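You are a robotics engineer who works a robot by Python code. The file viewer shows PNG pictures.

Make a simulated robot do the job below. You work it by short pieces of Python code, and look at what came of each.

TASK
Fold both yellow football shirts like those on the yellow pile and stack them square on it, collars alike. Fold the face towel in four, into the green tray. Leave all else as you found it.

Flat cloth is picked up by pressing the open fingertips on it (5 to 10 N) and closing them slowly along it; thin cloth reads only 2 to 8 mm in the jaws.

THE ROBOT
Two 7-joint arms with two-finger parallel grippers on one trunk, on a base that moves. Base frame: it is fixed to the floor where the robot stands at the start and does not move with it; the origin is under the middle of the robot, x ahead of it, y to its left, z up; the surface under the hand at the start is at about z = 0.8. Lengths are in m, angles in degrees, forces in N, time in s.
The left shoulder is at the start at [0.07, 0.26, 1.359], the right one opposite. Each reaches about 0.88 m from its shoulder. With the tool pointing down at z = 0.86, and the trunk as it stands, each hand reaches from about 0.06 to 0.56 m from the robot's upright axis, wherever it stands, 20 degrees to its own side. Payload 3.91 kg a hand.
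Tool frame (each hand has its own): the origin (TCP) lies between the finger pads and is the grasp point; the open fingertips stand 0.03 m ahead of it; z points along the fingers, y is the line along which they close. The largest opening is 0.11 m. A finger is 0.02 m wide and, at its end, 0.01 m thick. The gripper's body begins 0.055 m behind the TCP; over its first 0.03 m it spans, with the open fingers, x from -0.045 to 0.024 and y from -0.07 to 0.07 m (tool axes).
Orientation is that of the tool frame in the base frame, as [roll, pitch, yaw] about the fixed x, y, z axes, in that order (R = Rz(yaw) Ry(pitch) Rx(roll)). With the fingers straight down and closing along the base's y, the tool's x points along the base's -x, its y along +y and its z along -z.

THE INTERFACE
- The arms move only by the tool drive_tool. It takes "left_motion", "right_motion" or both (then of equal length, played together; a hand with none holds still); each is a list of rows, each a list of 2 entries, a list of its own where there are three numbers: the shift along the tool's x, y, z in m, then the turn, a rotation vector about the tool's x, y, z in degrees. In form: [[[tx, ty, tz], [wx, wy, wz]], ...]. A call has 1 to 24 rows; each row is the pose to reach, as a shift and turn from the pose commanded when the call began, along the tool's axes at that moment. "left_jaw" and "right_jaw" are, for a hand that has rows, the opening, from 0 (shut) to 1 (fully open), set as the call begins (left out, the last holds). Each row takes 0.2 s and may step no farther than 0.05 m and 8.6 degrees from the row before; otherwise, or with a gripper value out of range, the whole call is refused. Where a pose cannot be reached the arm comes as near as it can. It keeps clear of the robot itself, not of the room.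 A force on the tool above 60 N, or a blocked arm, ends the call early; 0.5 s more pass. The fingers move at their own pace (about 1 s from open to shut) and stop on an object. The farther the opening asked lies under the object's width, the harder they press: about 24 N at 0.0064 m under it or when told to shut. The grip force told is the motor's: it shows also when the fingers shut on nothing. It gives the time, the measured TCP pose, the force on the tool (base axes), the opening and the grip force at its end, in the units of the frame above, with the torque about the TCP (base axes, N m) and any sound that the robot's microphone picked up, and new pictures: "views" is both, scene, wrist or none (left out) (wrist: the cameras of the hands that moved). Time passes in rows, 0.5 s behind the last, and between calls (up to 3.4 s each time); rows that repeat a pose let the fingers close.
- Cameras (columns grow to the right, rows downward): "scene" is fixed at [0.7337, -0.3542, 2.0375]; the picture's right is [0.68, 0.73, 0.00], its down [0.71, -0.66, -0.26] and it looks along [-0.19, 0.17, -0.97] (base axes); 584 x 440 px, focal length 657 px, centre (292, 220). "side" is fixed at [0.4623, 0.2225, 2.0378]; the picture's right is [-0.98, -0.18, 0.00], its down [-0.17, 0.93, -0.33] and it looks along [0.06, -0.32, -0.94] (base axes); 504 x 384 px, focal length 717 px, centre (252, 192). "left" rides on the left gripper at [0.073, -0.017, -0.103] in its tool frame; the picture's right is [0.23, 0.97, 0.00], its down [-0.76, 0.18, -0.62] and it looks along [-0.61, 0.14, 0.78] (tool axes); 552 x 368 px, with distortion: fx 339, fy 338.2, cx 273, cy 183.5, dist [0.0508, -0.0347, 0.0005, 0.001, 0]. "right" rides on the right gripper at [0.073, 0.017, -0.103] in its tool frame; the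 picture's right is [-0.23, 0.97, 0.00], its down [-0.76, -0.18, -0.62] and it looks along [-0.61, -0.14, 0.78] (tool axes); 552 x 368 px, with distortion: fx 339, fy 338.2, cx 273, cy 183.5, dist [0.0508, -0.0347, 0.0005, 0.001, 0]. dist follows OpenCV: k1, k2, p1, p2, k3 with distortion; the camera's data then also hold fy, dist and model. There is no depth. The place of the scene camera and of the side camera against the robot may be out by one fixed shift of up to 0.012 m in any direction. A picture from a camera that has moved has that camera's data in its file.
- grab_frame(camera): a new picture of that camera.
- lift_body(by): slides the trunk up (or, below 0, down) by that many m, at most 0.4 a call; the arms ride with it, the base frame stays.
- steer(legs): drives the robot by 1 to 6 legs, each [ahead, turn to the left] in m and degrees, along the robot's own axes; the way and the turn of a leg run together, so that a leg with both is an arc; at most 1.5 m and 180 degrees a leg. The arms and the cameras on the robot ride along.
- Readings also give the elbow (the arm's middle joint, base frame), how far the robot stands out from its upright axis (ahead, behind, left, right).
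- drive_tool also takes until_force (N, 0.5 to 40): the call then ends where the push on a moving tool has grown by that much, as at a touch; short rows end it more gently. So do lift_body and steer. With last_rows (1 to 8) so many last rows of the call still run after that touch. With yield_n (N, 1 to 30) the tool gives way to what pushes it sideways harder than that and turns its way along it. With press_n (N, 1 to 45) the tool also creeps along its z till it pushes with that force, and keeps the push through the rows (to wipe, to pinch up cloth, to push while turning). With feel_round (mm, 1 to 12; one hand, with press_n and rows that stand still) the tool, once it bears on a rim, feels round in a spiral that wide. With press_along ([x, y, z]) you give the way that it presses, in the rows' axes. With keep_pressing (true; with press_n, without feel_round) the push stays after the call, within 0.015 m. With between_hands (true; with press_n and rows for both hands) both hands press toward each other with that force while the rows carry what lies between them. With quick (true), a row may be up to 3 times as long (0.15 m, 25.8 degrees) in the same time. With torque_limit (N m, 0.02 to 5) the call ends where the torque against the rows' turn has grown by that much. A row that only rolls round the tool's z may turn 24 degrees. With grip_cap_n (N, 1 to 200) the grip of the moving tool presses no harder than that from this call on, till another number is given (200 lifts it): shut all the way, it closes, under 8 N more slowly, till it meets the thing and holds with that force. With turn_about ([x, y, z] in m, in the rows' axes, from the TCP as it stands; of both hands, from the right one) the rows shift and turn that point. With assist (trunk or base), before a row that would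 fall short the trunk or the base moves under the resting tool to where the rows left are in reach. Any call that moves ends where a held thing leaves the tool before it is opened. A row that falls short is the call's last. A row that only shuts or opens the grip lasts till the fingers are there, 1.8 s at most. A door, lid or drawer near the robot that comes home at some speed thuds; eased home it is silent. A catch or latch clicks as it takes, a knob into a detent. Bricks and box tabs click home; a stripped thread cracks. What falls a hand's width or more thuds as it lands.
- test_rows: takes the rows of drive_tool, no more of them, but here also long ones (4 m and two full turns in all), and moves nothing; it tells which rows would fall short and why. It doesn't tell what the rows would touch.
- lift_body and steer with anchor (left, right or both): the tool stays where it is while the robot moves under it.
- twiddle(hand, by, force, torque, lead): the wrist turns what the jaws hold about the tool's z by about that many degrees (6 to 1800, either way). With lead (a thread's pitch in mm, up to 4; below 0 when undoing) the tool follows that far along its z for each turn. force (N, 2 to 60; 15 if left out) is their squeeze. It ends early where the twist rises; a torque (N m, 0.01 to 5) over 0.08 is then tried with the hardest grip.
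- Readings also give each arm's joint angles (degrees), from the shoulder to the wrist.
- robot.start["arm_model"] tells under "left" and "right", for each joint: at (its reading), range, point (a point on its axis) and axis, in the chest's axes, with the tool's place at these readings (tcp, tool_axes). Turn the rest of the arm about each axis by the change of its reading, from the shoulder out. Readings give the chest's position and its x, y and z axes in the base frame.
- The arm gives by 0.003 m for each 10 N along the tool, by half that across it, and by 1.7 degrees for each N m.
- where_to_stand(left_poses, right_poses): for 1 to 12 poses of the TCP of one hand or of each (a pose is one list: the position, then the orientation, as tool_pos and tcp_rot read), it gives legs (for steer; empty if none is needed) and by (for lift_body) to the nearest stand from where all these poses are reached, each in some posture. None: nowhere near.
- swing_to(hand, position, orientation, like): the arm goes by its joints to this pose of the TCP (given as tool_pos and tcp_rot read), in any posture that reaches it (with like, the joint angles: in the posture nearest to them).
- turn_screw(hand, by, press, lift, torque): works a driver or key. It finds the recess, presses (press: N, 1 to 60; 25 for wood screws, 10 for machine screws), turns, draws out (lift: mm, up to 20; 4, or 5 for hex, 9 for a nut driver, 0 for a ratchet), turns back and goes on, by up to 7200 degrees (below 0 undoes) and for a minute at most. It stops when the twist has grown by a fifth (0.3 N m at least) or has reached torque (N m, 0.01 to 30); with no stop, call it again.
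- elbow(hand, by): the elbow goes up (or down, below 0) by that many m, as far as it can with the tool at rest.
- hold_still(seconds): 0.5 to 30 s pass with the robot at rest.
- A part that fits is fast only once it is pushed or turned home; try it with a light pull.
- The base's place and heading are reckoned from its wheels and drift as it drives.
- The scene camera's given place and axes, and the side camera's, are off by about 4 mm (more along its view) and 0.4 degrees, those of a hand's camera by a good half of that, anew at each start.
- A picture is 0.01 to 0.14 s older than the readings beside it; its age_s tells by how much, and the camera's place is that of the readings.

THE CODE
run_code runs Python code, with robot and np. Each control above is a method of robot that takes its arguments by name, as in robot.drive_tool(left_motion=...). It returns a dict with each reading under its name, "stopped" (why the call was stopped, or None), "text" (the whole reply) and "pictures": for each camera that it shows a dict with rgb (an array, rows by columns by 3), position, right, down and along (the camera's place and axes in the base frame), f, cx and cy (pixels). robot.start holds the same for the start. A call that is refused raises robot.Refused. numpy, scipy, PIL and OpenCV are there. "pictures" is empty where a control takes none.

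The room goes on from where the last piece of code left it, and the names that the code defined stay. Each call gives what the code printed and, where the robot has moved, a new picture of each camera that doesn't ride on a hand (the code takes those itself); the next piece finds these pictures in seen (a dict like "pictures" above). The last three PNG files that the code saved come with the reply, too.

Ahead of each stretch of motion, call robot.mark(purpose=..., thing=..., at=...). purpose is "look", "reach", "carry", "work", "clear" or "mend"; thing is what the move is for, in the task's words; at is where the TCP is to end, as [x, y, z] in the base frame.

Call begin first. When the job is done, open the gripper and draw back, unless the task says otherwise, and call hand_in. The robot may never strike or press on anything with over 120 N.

Request:
begin()

```text
The code runs in /workdir/runs/start0.
time_s: 0.0
left_tool_pos: [0.631, 0.0536, 1.0409]
left_tcp_rot: [-180.0, 0.0, 180.0]
left_force: [0.0, 0.0, 0.0]
left_moment: [0.0, 0.0, 0.0]
left_opening: 0.1099
left_gripper_force: 0.0
left_joint angles: [46.5, -15.0, -13.6, 66.3, -0.4, -114.6, 20.6]
left_elbow: [0.354, 0.155, 1.13]
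right_tool_pos: [0.4465, -0.3427, 1.0472]
right_tcp_rot: [-180.0, -0.1, 180.0]
right_force: [0.0, 0.0, 0.0]
right_moment: [0.0, 0.0, 0.0]
right_opening: 0.1099
right_gripper_force: 0.1
right_joint angles: [97.1, 50.7, -111.0, 117.1, -74.2, -2.9, 155.2]
right_elbow: [0.331, -0.535, 1.38]
trunk travel left (down, up): [-0.869, 0.071]
robot x, y, heading: [0.0024, 0.0025, -0.1]
stands out: [0.68, 0.28, 0.33, 0.61]
chest position: [0.0003, -0.0002, 1.3587]
chest axes: [[1.0, 0.0, -0.0002], [0.0, 1.0, 0.0002], [0.0002, -0.0002, 1.0]]
at 0 s; pictures: scene, side
```

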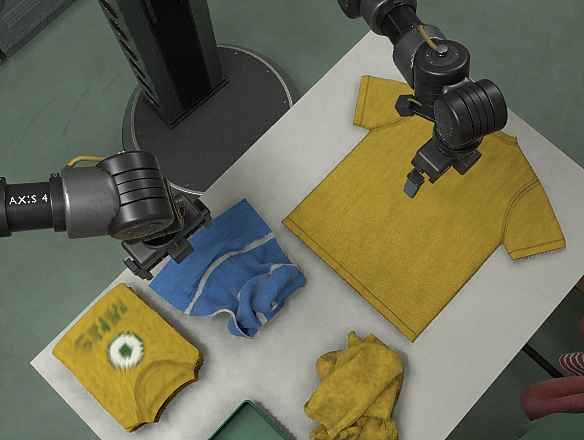

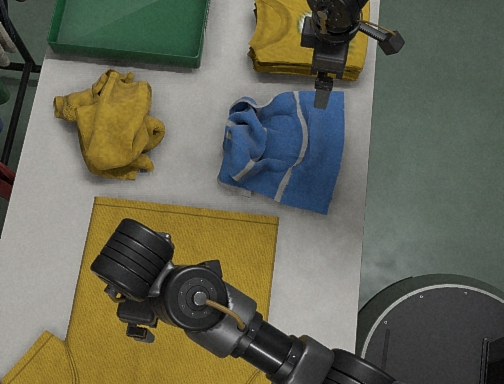

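```python
from PIL import Image
import cv2, json
print(robot.start.keys())
print(robot.start['arm_model'])
pics={}
for c in ['scene','side','left','right']:
    r=robot.grab_frame(camera=c)
    p=r['pictures'][c]; pics[c]=p
    print(c,{k:v for k,v in p.items() if k!='rgb'})
def save(im,name,s=2):
    Image.fromarray(cv2.resize(im,None,fx=s,fy=s,interpolation=cv2.INTER_CUBIC)).save(name)
save(pics['scene']['rgb'],'scene.png',2.5)
save(pics['side']['rgb'],'side.png',2.5)
save(np.vstack([pics['left']['rgb'],pics['right']['rgb']]),'wr.png',1.8)
```

```text
dict_keys(['stopped', 'text', 'time_s', 'left_tool_pos', 'left_tcp_rot', 'left_force', 'left_moment', 'left_opening', 'left_gripper_force', 'left_joint angles', 'left_elbow', 'right_tool_pos', 'right_tcp_rot', 'right_force', 'right_moment', 'right_opening', 'right_gripper_force', 'right_joint angles', 'right_elbow', 'trunk travel left (down, up)', 'robot x, y, heading', 'stands out', 'chest position', 'chest axes', 'pictures', 'arm_model'])
{'left': {'at': [46.48, -14.99, -13.59, 66.33, -0.44, -114.62, 20.56], 'range': [[-66.0, 170.0], [-23.0, 147.0], [-147.0, 147.0], [2.0, 144.0], [-84.0, 84.0], [-115.0, 115.0], [-172.0, 172.0]], 'point': [[0.0697, 0.1881, 0.0], [0.0697, 0.2604, 0.0], [0.1493, 0.2311, -0.0755], [0.3542, 0.1555, -0.2284], [0.5645, 0.0786, -0.1599], [0.6305, 0.0539, -0.1275], [0.6305, 0.0539, -0.1825]], 'axis': [[0.0, -1.0, 0.0002], [0.6885, 0.0002, 0.7253], [-0.7006, 0.2588, 0.665], [-0.3441, -0.9389, 0.0028], [-0.3906, 0.1459, 0.9089], [-0.3507, -0.9365, -0.0004], [-0.0006, -0.0002, 1.0]], 'slides': [False, False, False, False, False, False, False], 'tcp': [0.6306, 0.054, -0.3175], 'tool_axes': [[-1.0, -0.0006, -0.0006], [-0.0006, 1.0, 0.0002], [0.0006, 0.0002, -1.0]]}, 'right': {'at': [97.06, 50.74, -111.03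, 117.09, -74.18, -2.93, 155.15], 'range': [[-66.0, 170.0], [-23.0, 147.0], [-147.0, 147.0], [2.0, 144.0], [-84.0, 84.0], [-115.0, 115.0], [-172.0, 172.0]], 'point': [[0.0697, -0.1875, 0.0001], [0.0697, -0.2599, 0.0001], [0.141, -0.3478, 0.009], [0.331, -0.5345, 0.0214], [0.45, -0.3437, -0.0437], [0.4463, -0.3421, -0.1211], [0.4463, -0.3421, -0.1761]], 'axis': [[0.0, -1.0, 0.0002], [0.1232, -0.0002, -0.9924], [0.628, -0.7743, 0.0781], [0.1608, 0.2273, 0.9605], [0.9058, -0.4204, -0.0521], [0.4209, 0.9071, -0.0013], [-0.0015, -0.0007, -1.0]], 'slides': [False, False, False, False, False, False, False], 'tcp': [0.4461, -0.3422, -0.3111], 'tool_axes': [[-1.0, 0.0008, 0.0015], [0.0008, 1.0, -0.0007], [-0.0015, -0.0007, -1.0]]}}
scene {'position': array([ 0.7337, -0.3542,  2.0375]), 'right': array([0.682 , 0.7313, 0.    ]), 'down': array([ 0.7071, -0.6594, -0.2551]), 'along': array([-0.1866,  0.174 , -0.9669]), 'f': 656.6, 'cx': 292.0, 'cy': 220.0, 'age_s': 0.118}
side {'position': array([0.4623, 0.2225, 2.0378]), 'right': array([-0.983 , -0.1836,  0.    ]), 'down': array([-0.1735,  0.9289, -0.3272]), 'along': array([ 0.0601, -0.3217, -0.9449]), 'f': 716.6, 'cx': 252.0, 'cy': 192.0, 'age_s': 0.102}
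left {'position': array([0.5583, 0.036 , 1.1436]), 'right': array([-0.2279,  0.9736,  0.001 ]), 'down': array([0.7619, 0.1777, 0.6228]), 'along': array([ 0.6063,  0.1427, -0.7824]), 'f': 339.0, 'cx': 273.0, 'cy': 183.5, 'fy': 338.2, 'dist': array([ 0.0508, -0.0347,  0.0005,  0.001 ,  0.    ]), 'model': 'radial', 'age_s': 0.104}
right {'position': array([ 0.3735, -0.3254,  1.1499]), 'right': array([ 0.2276,  0.9738, -0.001 ]), 'down': array([ 0.7633, -0.1778,  0.621 ]), 'along': array([ 0.6046, -0.1422, -0.7837]), 'f': 339.0, 'cx': 273.0, 'cy': 183.5, 'fy': 338.2, 'dist': array([ 0.0508, -0.0347,  0.0005,  0.001 ,  0.    ]), 'model': 'radial', 'age_s': 0.102}
at 0 s; pictures: scene.png, side.png, wr.png
```

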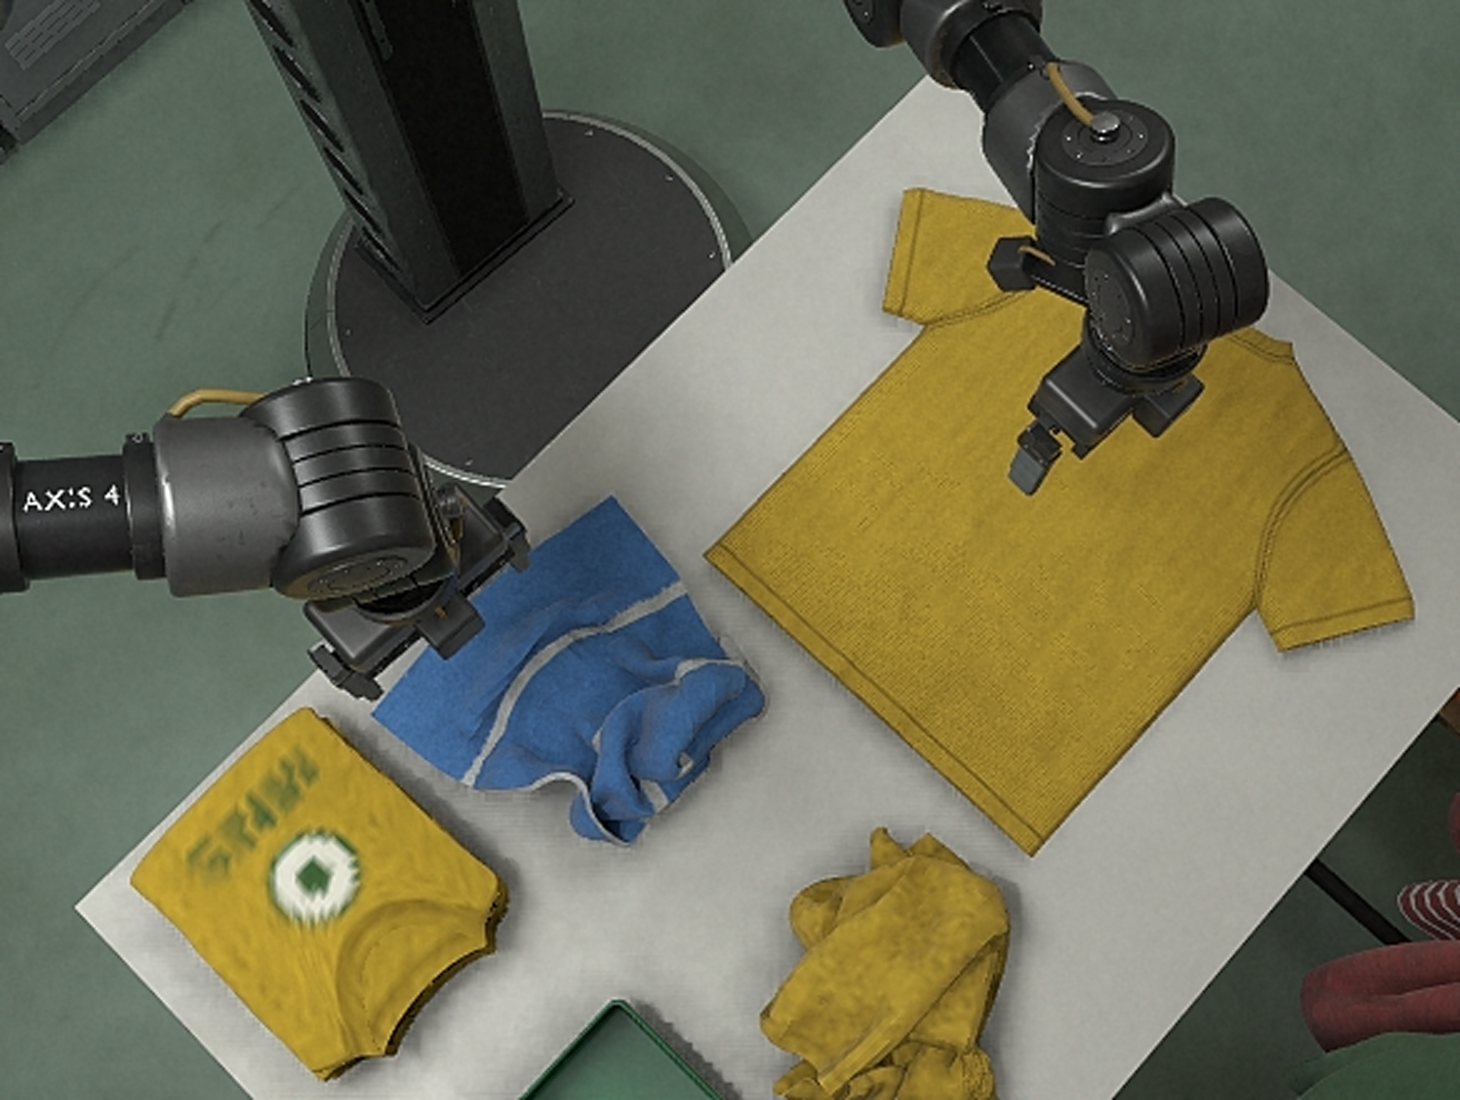

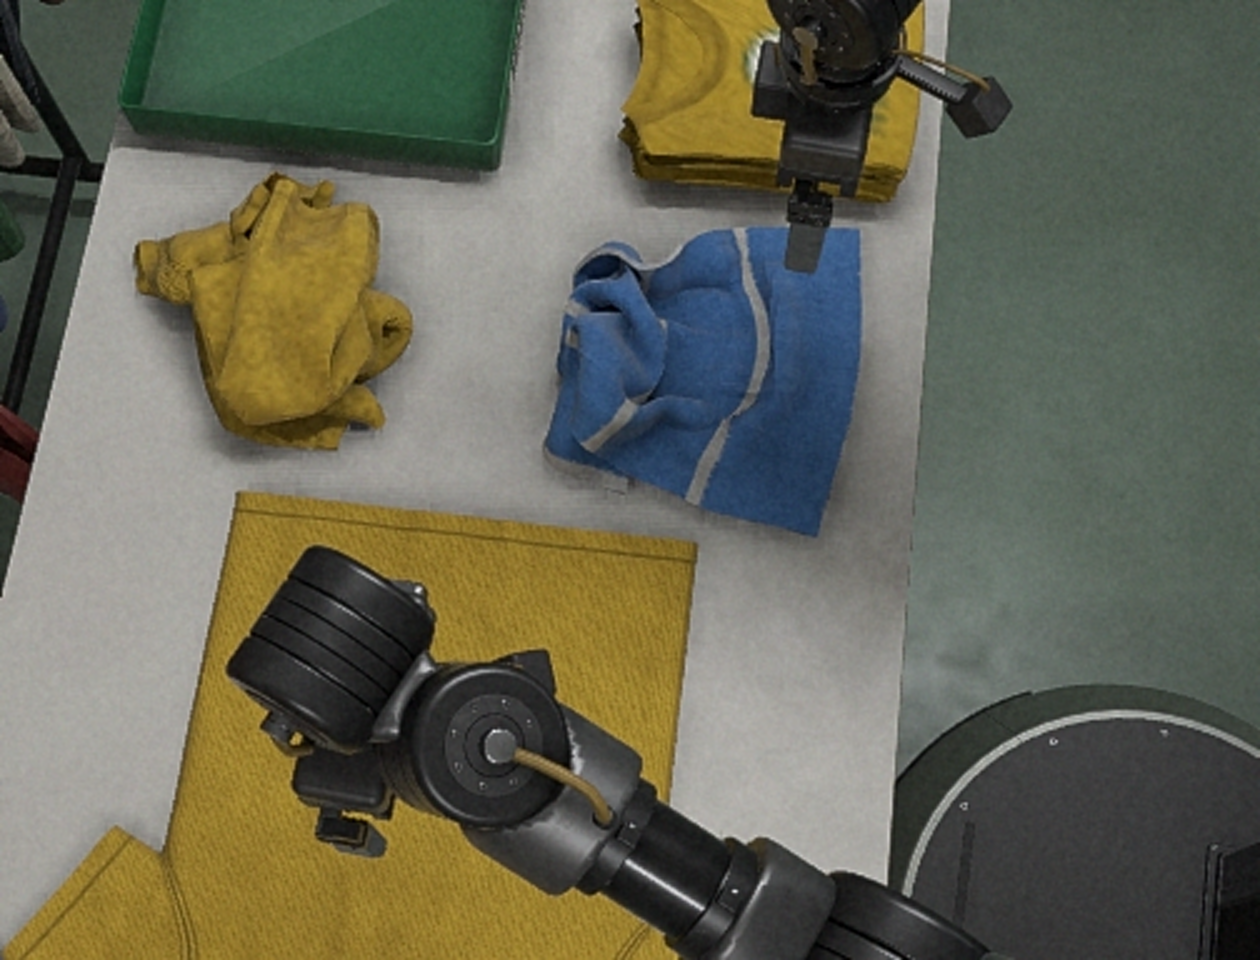

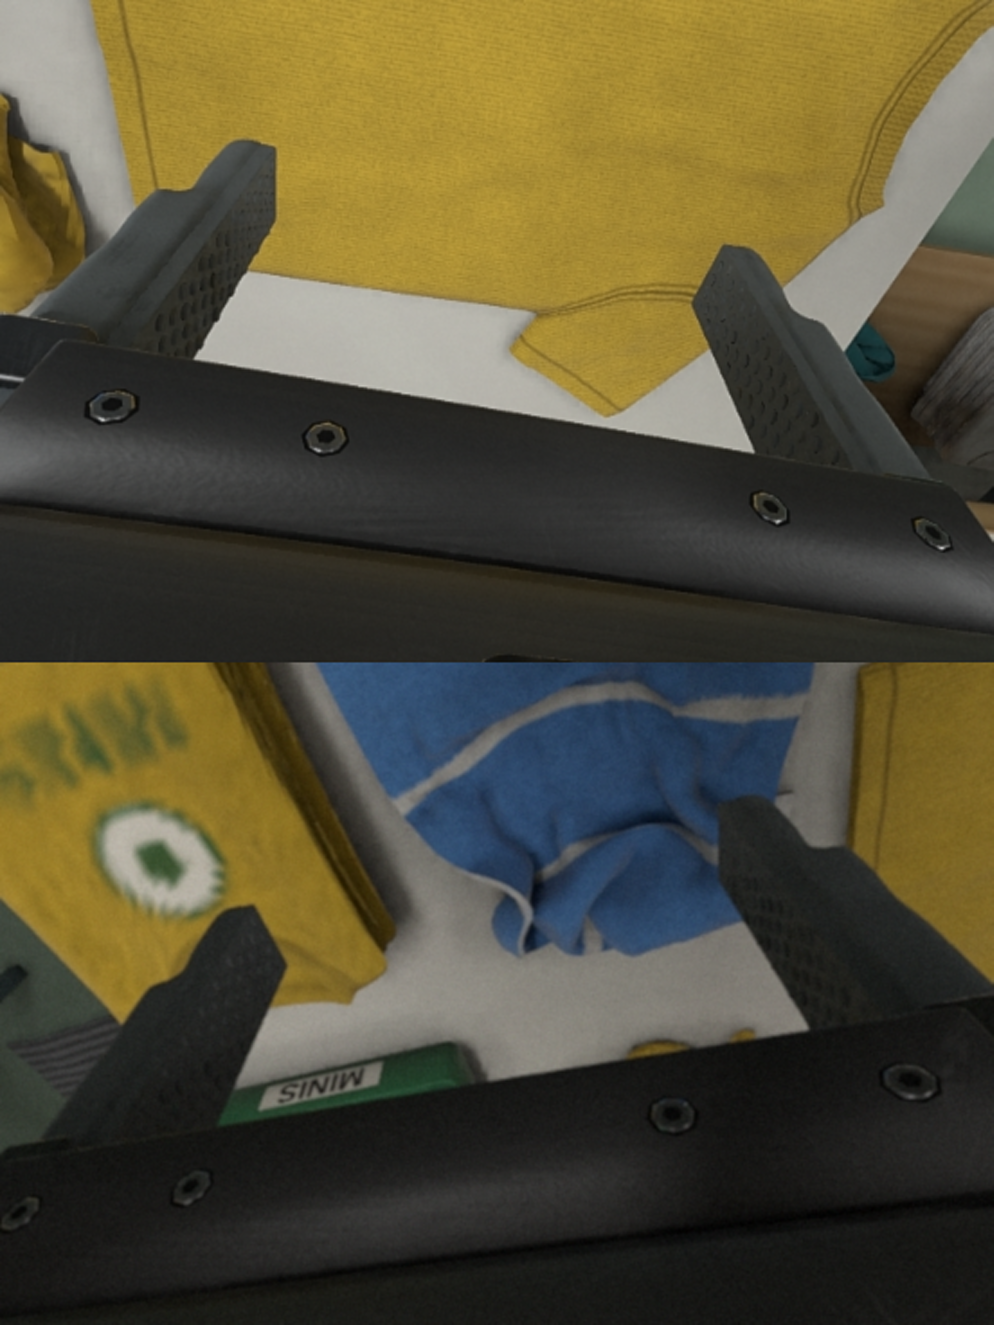

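```python
from scipy.spatial.transform import Rotation as Rot
def proj(p,P):
    P=np.asarray(P,float); d=P-np.array(p['position'])
    x=d@np.array(p['right']); y=d@np.array(p['down']); z=d@np.array(p['along'])
    z=np.where(z<1e-3,np.nan,z)
    a=x/z; b=y/z
    if 'dist' in p:
        k1,k2,p1,p2,k3=p['dist']; r2=a*a+b*b
        r2=np.where(r2>1.6,np.nan,r2)
        f=1+k1*r2+k2*r2*r2+k3*r2**3
        a,b=a*f+2*p1*a*b+p2*(r2+2*a*a), b*f+p1*(r2+2*b*b)+2*p2*a*b
    return np.stack([p['f']*a+p['cx'],p.get('fy',p['f'])*b+p['cy']],-1)
def ray(p,u,v):
    if 'dist' in p:
        K=np.array([[p['f'],0,p['cx']],[0,p['fy'],p['cy']],[0,0,1]])
        a,b=cv2.undistortPoints(np.array([[[u,v]]],float),K,np.array(p['dist']))[0,0]
    else: a,b=(u-p['cx'])/p['f'],(v-p['cy'])/p['f']
    d=a*np.array(p['right'])+b*np.array(p['down'])+np.array(p['along'])
    return np.array(p['position']),d/np.linalg.norm(d)
def onz(p,u,v,z=0.8):
    o,d=ray(p,u,v); return o+d*(z-o[2])/d[2]
def tri(*obs):
    A=np.zeros((3,3));b=np.zeros(3);rs=[]
    for p,u,v in obs:
        o,d=ray(p,u,v);M=np.eye(3)-np.outer(d,d);A+=M;b+=M@o;rs.append((o,M))
    X=np.linalg.solve(A,b)
    return X,[round(float(np.linalg.norm(M@(X-o))),4) for o,M in rs]
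def ortho(p,z=0.8,xr=(0.2,1.15),yr=(-0.85,0.6),s=1000,grid=0.1):
    # picture: up = +x, left = +y
    W=int((yr[1]-yr[0])*s);H=int((xr[1]-xr[0])*s)
    Y=yr[1]-np.arange(W)/s; X=xr[1]-np.arange(H)/s
    YY,XX=np.meshgrid(Y,X)
    uv=proj(p,np.stack([XX,YY,np.full_like(XX,z)],-1))
    uv=np.nan_to_num(uv,nan=-10).astype(np.float32)
    im=cv2.remap(p['rgb'],uv[...,0],uv[...,1],cv2.INTER_CUBIC).copy()
    if grid:
        ov=im.copy()
        for x in np.arange(np.ceil(xr[0]/grid)*grid,xr[1],grid):
            r=int(round((xr[1]-x)*s)); cv2.line(ov,(0,r),(W,r),(255,0,0),1); cv2.putText(im,'%.2f'%x,(2,r-2),0,0.5,(255,255,255),1);cv2.putText(ov,'%.2f'%x,(2,r-2),0,0.5,(255,255,255),1)
        for y in np.arange(np.ceil(yr[0]/grid)*grid,yr[1],grid):
            c=int(round((yr[1]-y)*s)); cv2.line(ov,(c,0),(c,H),(255,0,0),1); cv2.putText(im,'%.2f'%y,(c+2,14),0,0.5,(255,255,255),1);cv2.putText(ov,'%.2f'%y,(c+2,14),0,0.5,(255,255,255),1)
        im=cv2.addWeighted(im,0.65,ov,0.35,0)
    return im
def sv(im,name): Image.fromarray(im).save(name)
sv(ortho(pics['scene']),'o1.png'); sv(ortho(pics['side']),'o2.png')
# table height from corresponding corners
print(tri((pics['scene'],705/2.5,555/2.5),(pics['side'],696/2.5,544/2.5)))
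print(tri((pics['scene'],1032/2.5,857/2.5),(pics['side'],238/2.5,492/2.5)))
print(tri((pics['scene'],611/2.5,495/2.5),(pics['side'],819/2.5,535/2.5)))
print(tri((pics['scene'],373/2.5,715/2.5),(pics['side'],860/2.5,229/2.5)))
print(tri((pics['scene'],1282/2.5,651/2.5),(pics['side'],117/2.5,826/2.5)))
print('pile',tri((pics['scene'],488/2.5,925/2.5),(pics['side'],624/2.5,108/2.5)))
print('tray',tri((pics['scene'],617/2.5,1000/2.5),(pics['side'],497/2.5,143/2.5)))
```

```text
(array([ 0.48664242, -0.15258019,  0.81972653]), [0.002, 0.002])
(array([ 0.81762827, -0.1320067 ,  0.81581248]), [0.0019, 0.0019])
(array([ 0.40228909, -0.1738635 ,  0.82323825]), [0.0025, 0.0025])
(array([ 0.40833045, -0.41814473,  0.82344204]), [0.0028, 0.0028])
(array([0.83798894, 0.11510414, 0.8179849 ]), [0.003, 0.003])
pile (array([ 0.59276202, -0.44884718,  0.89178651]), [0.0006, 0.0006])
tray (array([ 0.68596097, -0.42030583,  0.85934352]), [0.0029, 0.0029])
at 0 s; pictures: o1.png, o2.png
```

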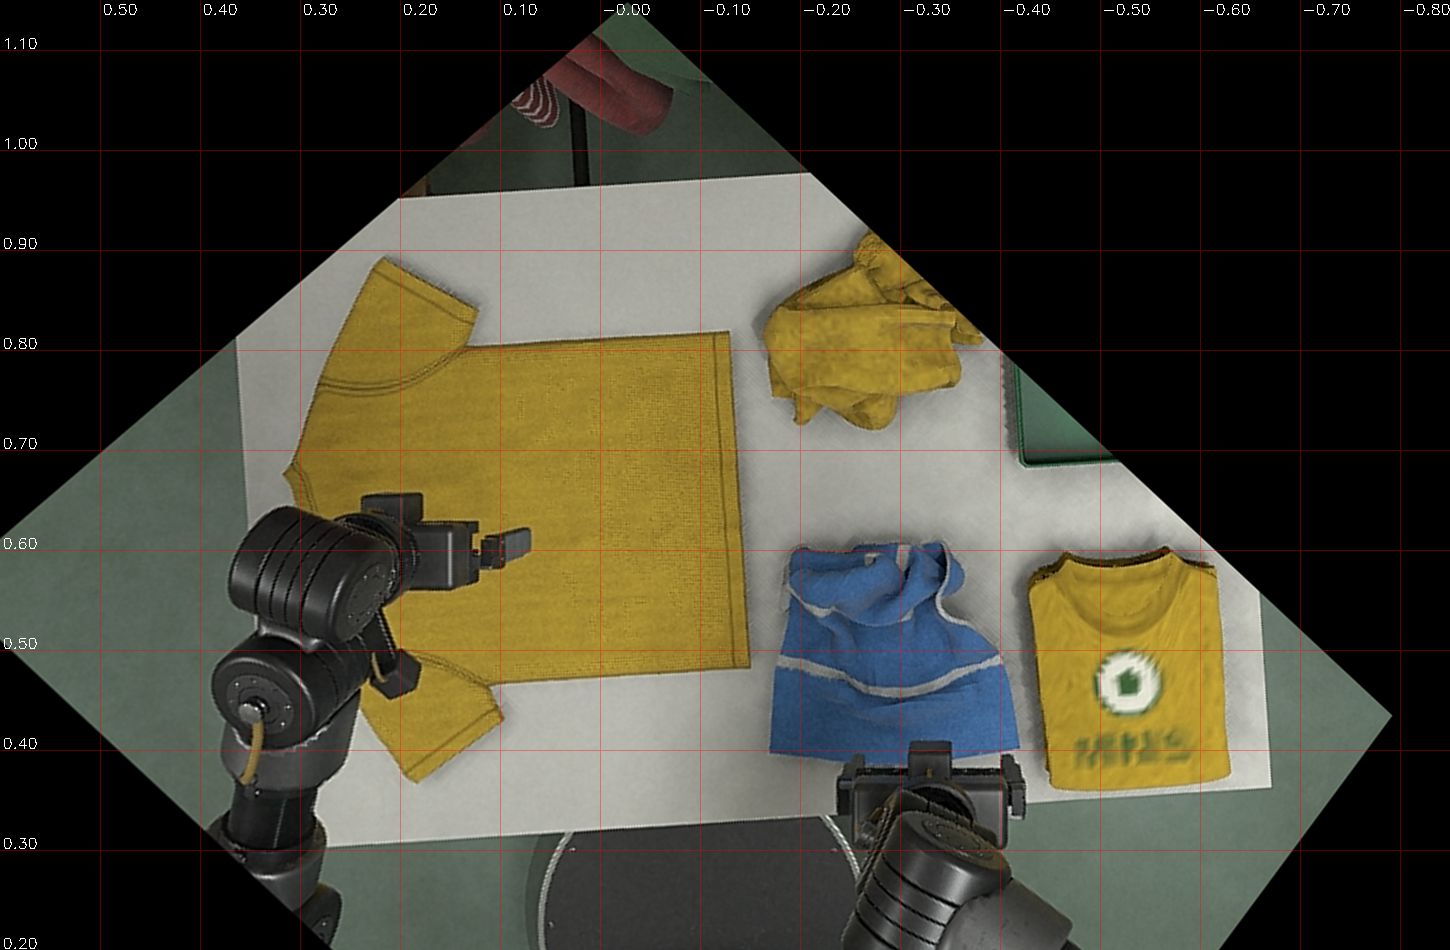

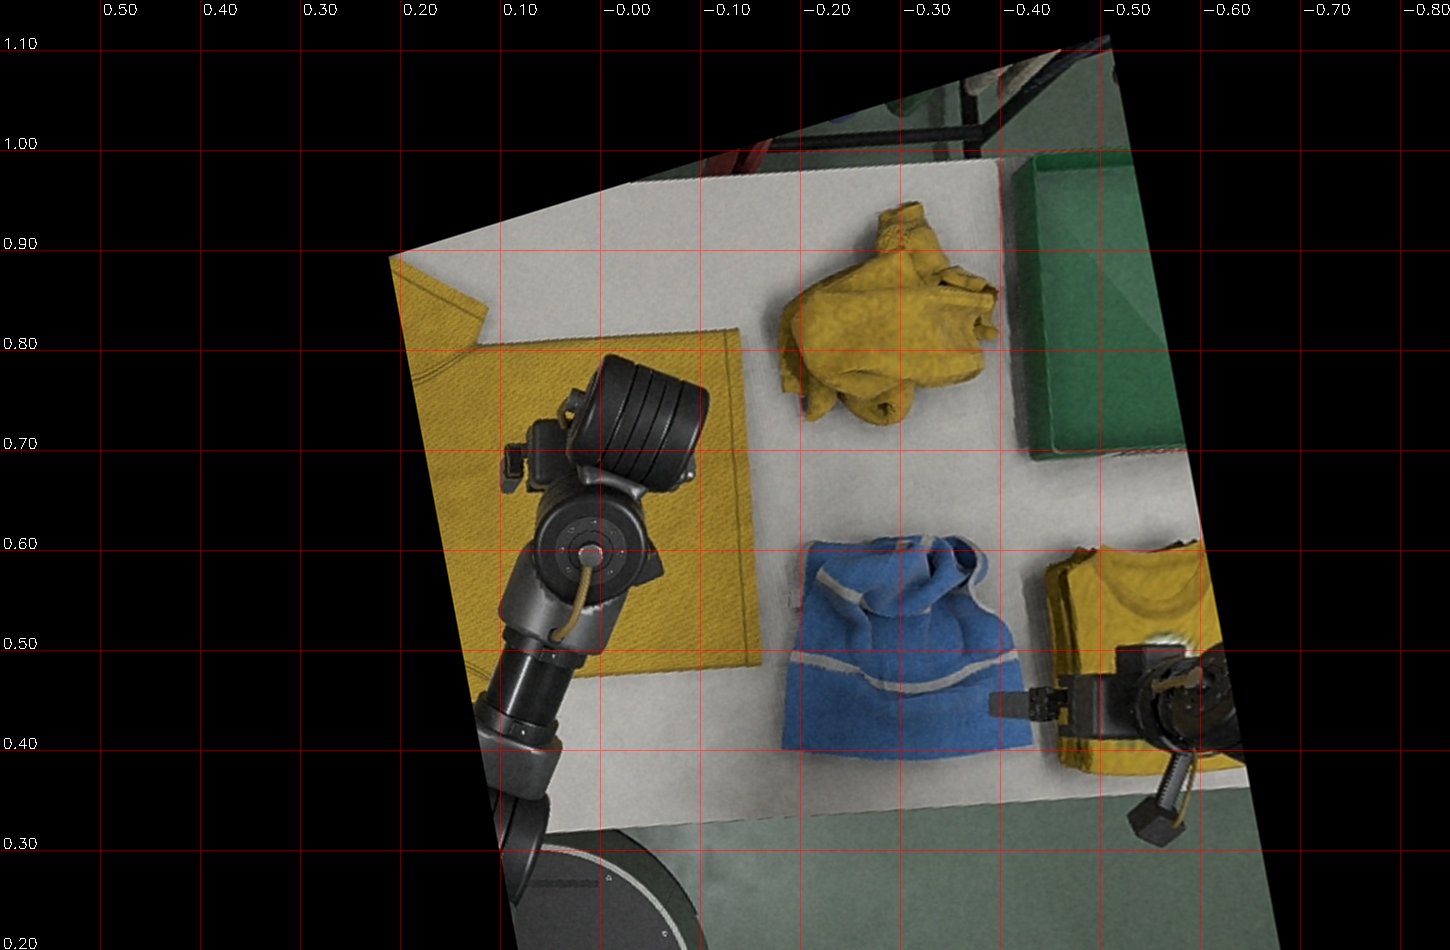

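```python
import time
def grab(c,n=1):
    ims=[]
    for i in range(n):
        p=robot.grab_frame(camera=c)['pictures'][c]; ims.append(p['rgb'].astype(np.float32))
    p=dict(p); p['rgb']=np.clip(np.mean(ims,0)+0.5,0,255).astype(np.uint8); return p
t=time.time()
for c in ['scene','side','left','right']: pics[c]=grab(c,4)
print(time.time()-t)
pics0=dict(pics)
def crop(p,u0,v0,u1,v1,s=5,g=1.0):
    im=cv2.resize(p['rgb'][v0:v1,u0:u1],None,fx=s,fy=s,interpolation=cv2.INTER_LANCZOS4)
    return np.clip(im.astype(float)*g,0,255).astype(np.uint8)
sv(crop(pics['scene'],30,180,430,440,3.6,1.2),'a.png')
sv(crop(pics['side'],30,0,390,230,4,1.2),'b.png')
sv(crop(pics['right'],0,0,552,280,2.6,1.5),'c.png')
print(robot.start['text'])
print([m for m in dir(robot) if not m.startswith('_')])
```

```text
4.457727432250977
time_s: 0.0
left_tool_pos: [0.631, 0.0536, 1.0409]
left_tcp_rot: [-180.0, 0.0, 180.0]
left_force: [0.0, 0.0, 0.0]
left_moment: [0.0, 0.0, 0.0]
left_opening: 0.1099
left_gripper_force: 0.0
left_joint angles: [46.5, -15.0, -13.6, 66.3, -0.4, -114.6, 20.6]
left_elbow: [0.354, 0.155, 1.13]
right_tool_pos: [0.4465, -0.3427, 1.0472]
right_tcp_rot: [-180.0, -0.1, 180.0]
right_force: [0.0, 0.0, 0.0]
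right_moment: [0.0, 0.0, 0.0]
right_opening: 0.1099
right_gripper_force: 0.1
right_joint angles: [97.1, 50.7, -111.0, 117.1, -74.2, -2.9, 155.2]
right_elbow: [0.331, -0.535, 1.38]
trunk travel left (down, up): [-0.869, 0.071]
robot x, y, heading: [0.0024, 0.0025, -0.1]
stands out: [0.68, 0.28, 0.33, 0.61]
chest position: [0.0003, -0.0002, 1.3587]
chest axes: [[1.0, 0.0, -0.0002], [0.0, 1.0, 0.0002], [0.0002, -0.0002, 1.0]]
['Refused', 'start']
at 0 s; pictures: a.png, b.png, c.png
```

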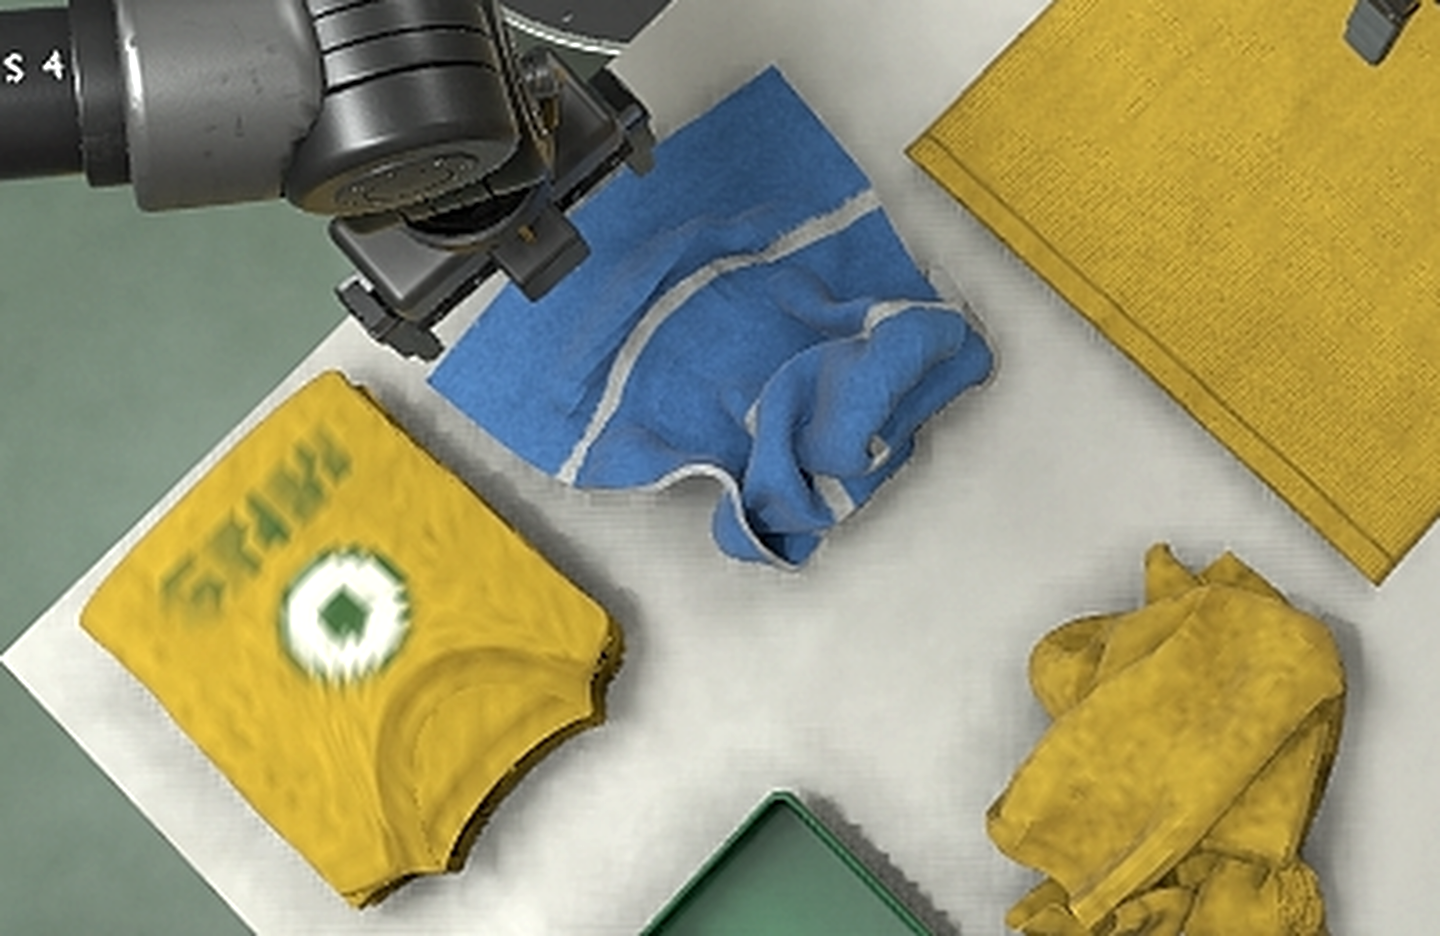

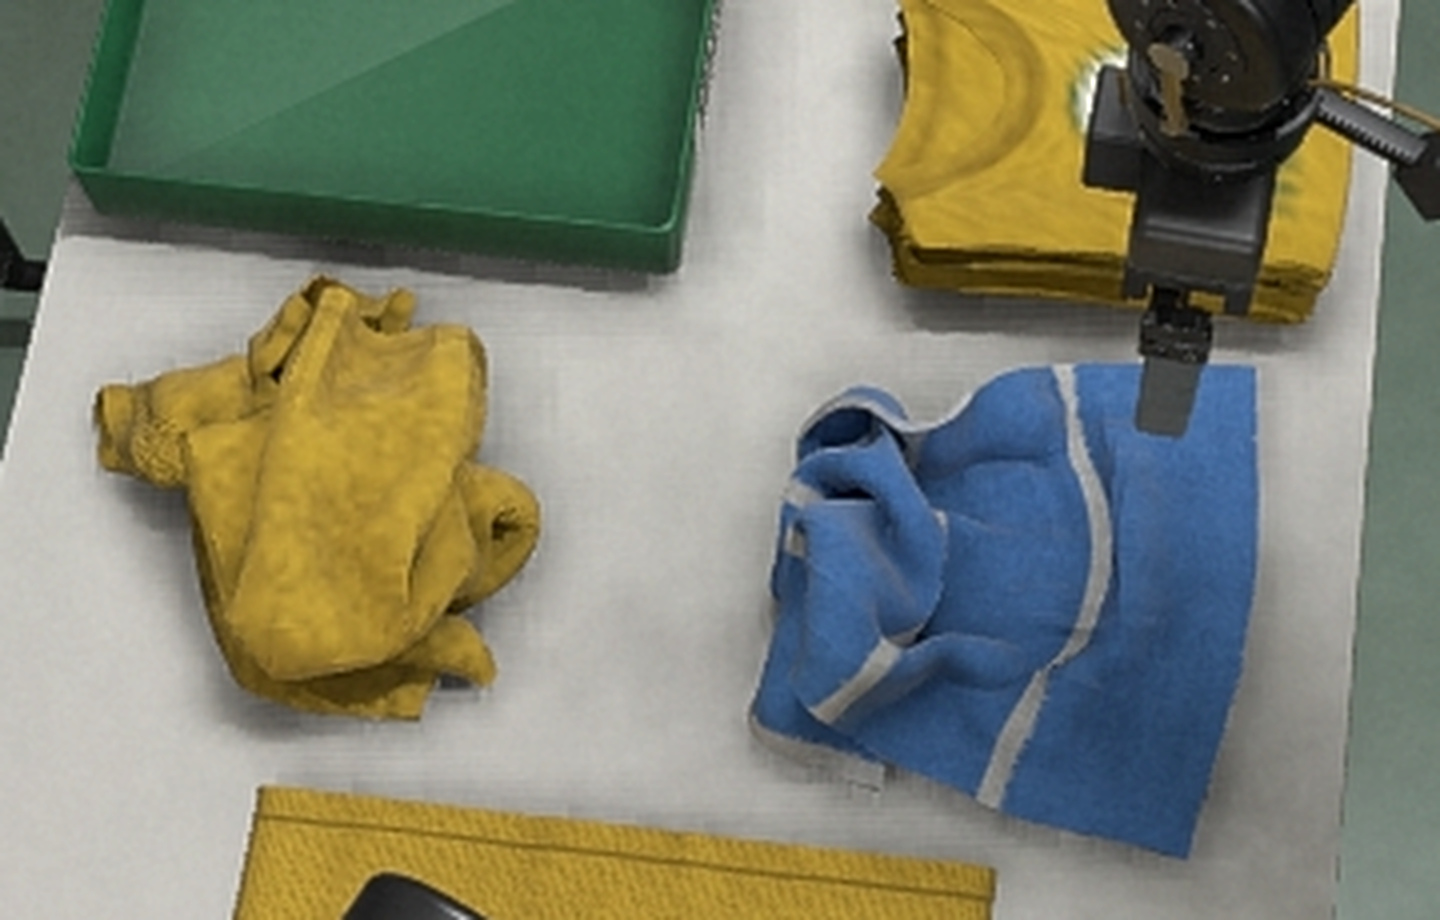

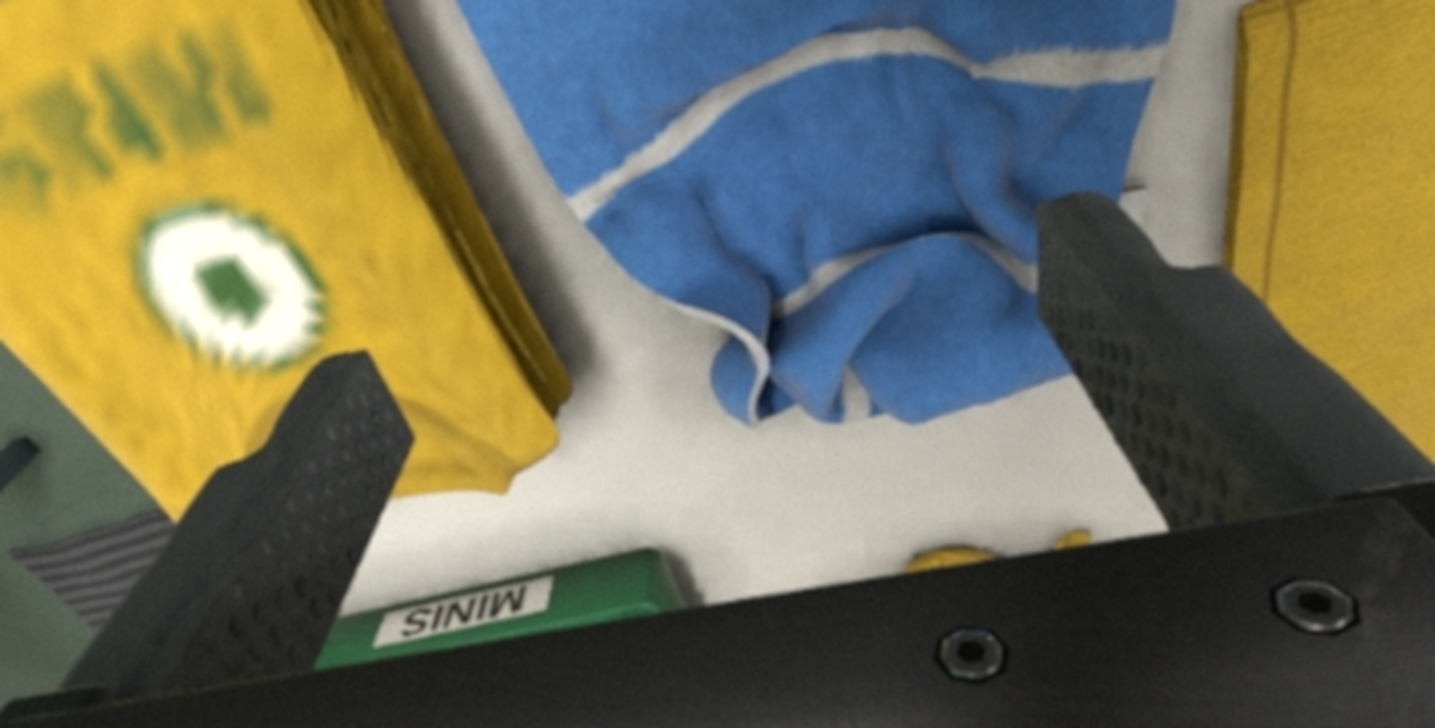

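```python
from scipy.optimize import least_squares
obs={ # name: (on table?, {cam:(u,v)})
'hemN':(1,{'scene':(30+906/3.6,180+151/3.6),'side':(30+996/4,868/4),'right':(1241/2.6,8/2.6)}),
'hemF':(1,{'scene':(30+1380/3.6,180+585/3.6),'side':(30+259/4,787/4)}),
'twL':(1,{'scene':(30+774/3.6,180+65/3.6),'side':(30+1188/4,857/4)}),
'twR':(1,{'scene':(30+427/3.6,180+381/3.6),'side':(30+1257/4,367/4)}),
'stR':(1,{'scene':(30+566/3.6,180+483/3.6),'side':(30+1060/4,365/4),'right':(576/2.6,209/2.6)}),
'stL':(1,{'scene':(30+876/3.6,180+197/3.6),'side':(30+988/4,806/4),'right':(1163/2.6,60/2.6)}),
'slLo':(1,{'scene':(1282/2.5,651/2.5),'side':(117/2.5,826/2.5),'left':(510/1.8,350/1.8)}),
'slHi':(1,{'scene':(1414/2.5,616/2.5),'left':(610/1.8,416/1.8)}),
'pit':(1,{'scene':(1256/2.5,606/2.5),'side':(163/2.5,853/2.5),'left':(537/1.8,312/1.8)}),
'neck':(1,{'scene':(1293/2.5,345/2.5),'left':(884/1.8,208/1.8)}),
'logo':(0,{'scene':(30+342/3.6,180+615/3.6),'right':(230/2.6,287/2.6)}),
'pneck':(0,{'scene':(30+590/3.6,180+719/3.6),'side':(30+876/4,178/4),'right':(508/2.6,492/2.6)}),
'tray':(0,{'scene':(30+782/3.6,180+793/3.6),'side':(30+672/4,232/4),'right':(655/2.6,550/2.6)}),
}
cams=['scene','side','left','right']
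def adj(p,v):
    q=dict(p); R=Rot.from_rotvec(v[3:6]).as_matrix()
    q['position']=np.array(p['position'])+v[:3]
    for k in ['right','down','along']: q[k]=R@np.array(p[k])
    return q
names=list(obs)
def unpack(x):
    cv_={c:x[6*i:6*i+6].copy() for i,c in enumerate(cams)}
    sh=x[24:27]; zt=x[27]; P=x[28:].reshape(-1,3)
    return cv_,sh,zt,P
def res(x):
    cv_,sh,zt,P=unpack(x); r=[]
    for c in cams:
        s=1 if c in('scene','side') else 0.55
        r+=list(cv_[c][:3]/(0.003*s))+list(cv_[c][3:]/(np.radians(0.3)*s))
    r+=list(sh/0.005); r.append((zt-0.8)/0.03)
    for n,X in zip(names,P):
        if obs[n][0]: r.append((X[2]-zt)/0.002)
        for c,uv in obs[n][1].items():
            v=cv_[c].copy()
            if c in('scene','side'): v[:3]+=sh
            r+=list((proj(adj(pics0[c],v),X)-uv)/(0.6 if c in('scene','side') else 1.2))
    return np.array(r)
P0=[tri(*[(pics0[c],*uv) for c,uv in obs[n][1].items()])[0] for n in names]
sol=least_squares(res,np.r_[np.zeros(27),0.8,np.ravel(P0)])
cv_,sh,zt,P=unpack(sol.x)
np.set_printoptions(precision=4,suppress=True,linewidth=160)
print(sol.cost,zt,sh); 
for c in cams: print(c,cv_[c][:3],np.degrees(cv_[c][3:]))
for n,X,X0 in zip(names,P,P0): print(n,X,X0)
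CAL={c:cv_[c].copy() for c in ['scene','side']}
for c in CAL: CAL[c][:3]+=sh
```

```text
48.4186950760789 0.7974889475993568 [ 0.0013 -0.0038 -0.0004]
scene [-0.0004 -0.001   0.0006] [-0.1212  0.0404  0.2009]
side [ 0.0008 -0.0004 -0.0008] [ 0.3934  0.1586 -0.0087]
left [ 0.0002  0.0002 -0.0007] [-0.0264  0.0042  0.0098]
right [-0.0003  0.0002  0.0008] [-0.0234 -0.1454 -0.0178]
hemN [ 0.4828 -0.1567  0.7964] [ 0.4831 -0.1561  0.8013]
hemF [ 0.82   -0.1331  0.7965] [ 0.8178 -0.1313  0.8181]
twL [ 0.3984 -0.177   0.7978] [ 0.4033 -0.1731  0.8235]
twR [ 0.403  -0.427   0.7966] [ 0.4074 -0.4186  0.8225]
stR [ 0.4956 -0.4091  0.7991] [ 0.4949 -0.4047  0.814 ]
stL [ 0.4919 -0.1846  0.7988] [ 0.4921 -0.1841  0.8061]
slLo [0.8401 0.1168 0.7977] [0.839  0.1163 0.8057]
slHi [0.8915 0.2127 0.7972] [0.8938 0.2172 0.7962]
pit [0.8033 0.1283 0.7972] [0.8024 0.1275 0.8049]
neck [0.677  0.3108 0.7978] [0.6798 0.3214 0.7888]
logo [ 0.4784 -0.5301  0.8517] [ 0.4772 -0.5229  0.8578]
pneck [ 0.5985 -0.4721  0.8392] [ 0.5973 -0.4685  0.8479]
tray [ 0.688  -0.4317  0.8116] [ 0.6865 -0.43    0.8131]
at 0 s; pictures: none, as the robot has not moved
```

```python
def showres():
    for n,X in zip(names,P):
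        out=[]
        for c,uv in obs[n][1].items():
            v=cv_[c].copy()
            if c in('scene','side'): v[:3]+=sh
            out.append((c,np.round(proj(adj(pics0[c],v),X)-uv,1)))
        print(n,X,out)
del obs['tray'][1]['right']
names=list(obs)
P0=[tri(*[(pics0[c],*uv) for c,uv in obs[n][1].items()])[0] for n in names]
sol=least_squares(res,np.r_[np.zeros(27),0.8,np.ravel(P0)])
cv_,sh,zt,P=unpack(sol.x); print(sol.cost,zt,sh); showres()
CAL={c:cv_[c].copy() for c in ['scene','side']}
for c in CAL: CAL[c][:3]+=sh
print(CAL)
def G(c,n=2):
    p=grab(c,n)
    return adj(p,CAL[c]) if c in CAL else p
sc0=adj(pics0['scene'],CAL['scene']); sd0=adj(pics0['side'],CAL['side'])
a=ortho(sc0,z=0.848,xr=(0.3,0.7),yr=(-0.72,-0.38),s=2000,grid=0.05); b=ortho(sd0,z=0.848,xr=(0.3,0.7),yr=(-0.72,-0.38),s=2000,grid=0.05)
sv(np.hstack([a,b]),'a.png')
sv(ortho(sc0,z=0.8,xr=(0.3,1.0),yr=(-0.45,0.4),s=1600,grid=0.05),'b.png')
```

```text
7.773044957548855 0.8023279515430549 [-0.0017 -0.0017 -0.0006]
hemN [ 0.4815 -0.1579  0.8005] [('scene', array([-0.4,  0.2])), ('side', array([ 0.3, -0. ])), ('right', array([1.1, 0.8]))]
hemF [ 0.8178 -0.1339  0.8019] [('scene', array([ 0.2, -0.1])), ('side', array([ 0.1, -0.2]))]
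twL [ 0.3978 -0.1778  0.8028] [('scene', array([-0.1,  0.2])), ('side', array([0. , 0.2]))]
twR [ 0.4026 -0.4269  0.8022] [('scene', array([-0.1, -0.1])), ('side', array([-0.1, -0. ]))]
stR [ 0.4942 -0.4087  0.8038] [('scene', array([-0.1,  0.6])), ('side', array([0.4, 0.6])), ('right', array([0.1, 0.3]))]
stL [ 0.4905 -0.1856  0.803 ] [('scene', array([ 0.5, -0.1])), ('side', array([ 0.1, -0.2])), ('right', array([-0.6, -0.5]))]
slLo [0.8376 0.1153 0.8024] [('scene', array([-0.2, -0.2])), ('side', array([-0.3,  0. ])), ('left', array([-0.1, -0.3]))]
slHi [0.8883 0.2106 0.8018] [('scene', array([ 0. , -0.2])), ('left', array([-0.5,  0.3]))]
pit [0.801  0.1267 0.8019] [('scene', array([0. , 0.2])), ('side', array([ 0.3, -0.1])), ('left', array([0.8, 0.7]))]
neck [0.6753 0.3073 0.8029] [('scene', array([ 0.2, -0.1])), ('left', array([-0.3, -0.5]))]
logo [ 0.477  -0.5291  0.8519] [('scene', array([-0.1, -0. ])), ('right', array([0.2, 0.1]))]
pneck [ 0.5969 -0.4718  0.8424] [('scene', array([ 0.3, -0.3])), ('side', array([-0.4, -0.4])), ('right', array([-0.9, -0.8]))]
tray [ 0.6865 -0.4272  0.8379] [('scene', array([-0.3, -0.1])), ('side', array([-0.3,  0.1]))]
{'scene': array([-0.0021, -0.0028, -0.0007, -0.0032, -0.0001,  0.004 ]), 'side': array([-0.002 , -0.0013, -0.0007,  0.0029,  0.0003,  0.0006])}
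at 0 s; pictures: a.png, b.png
```

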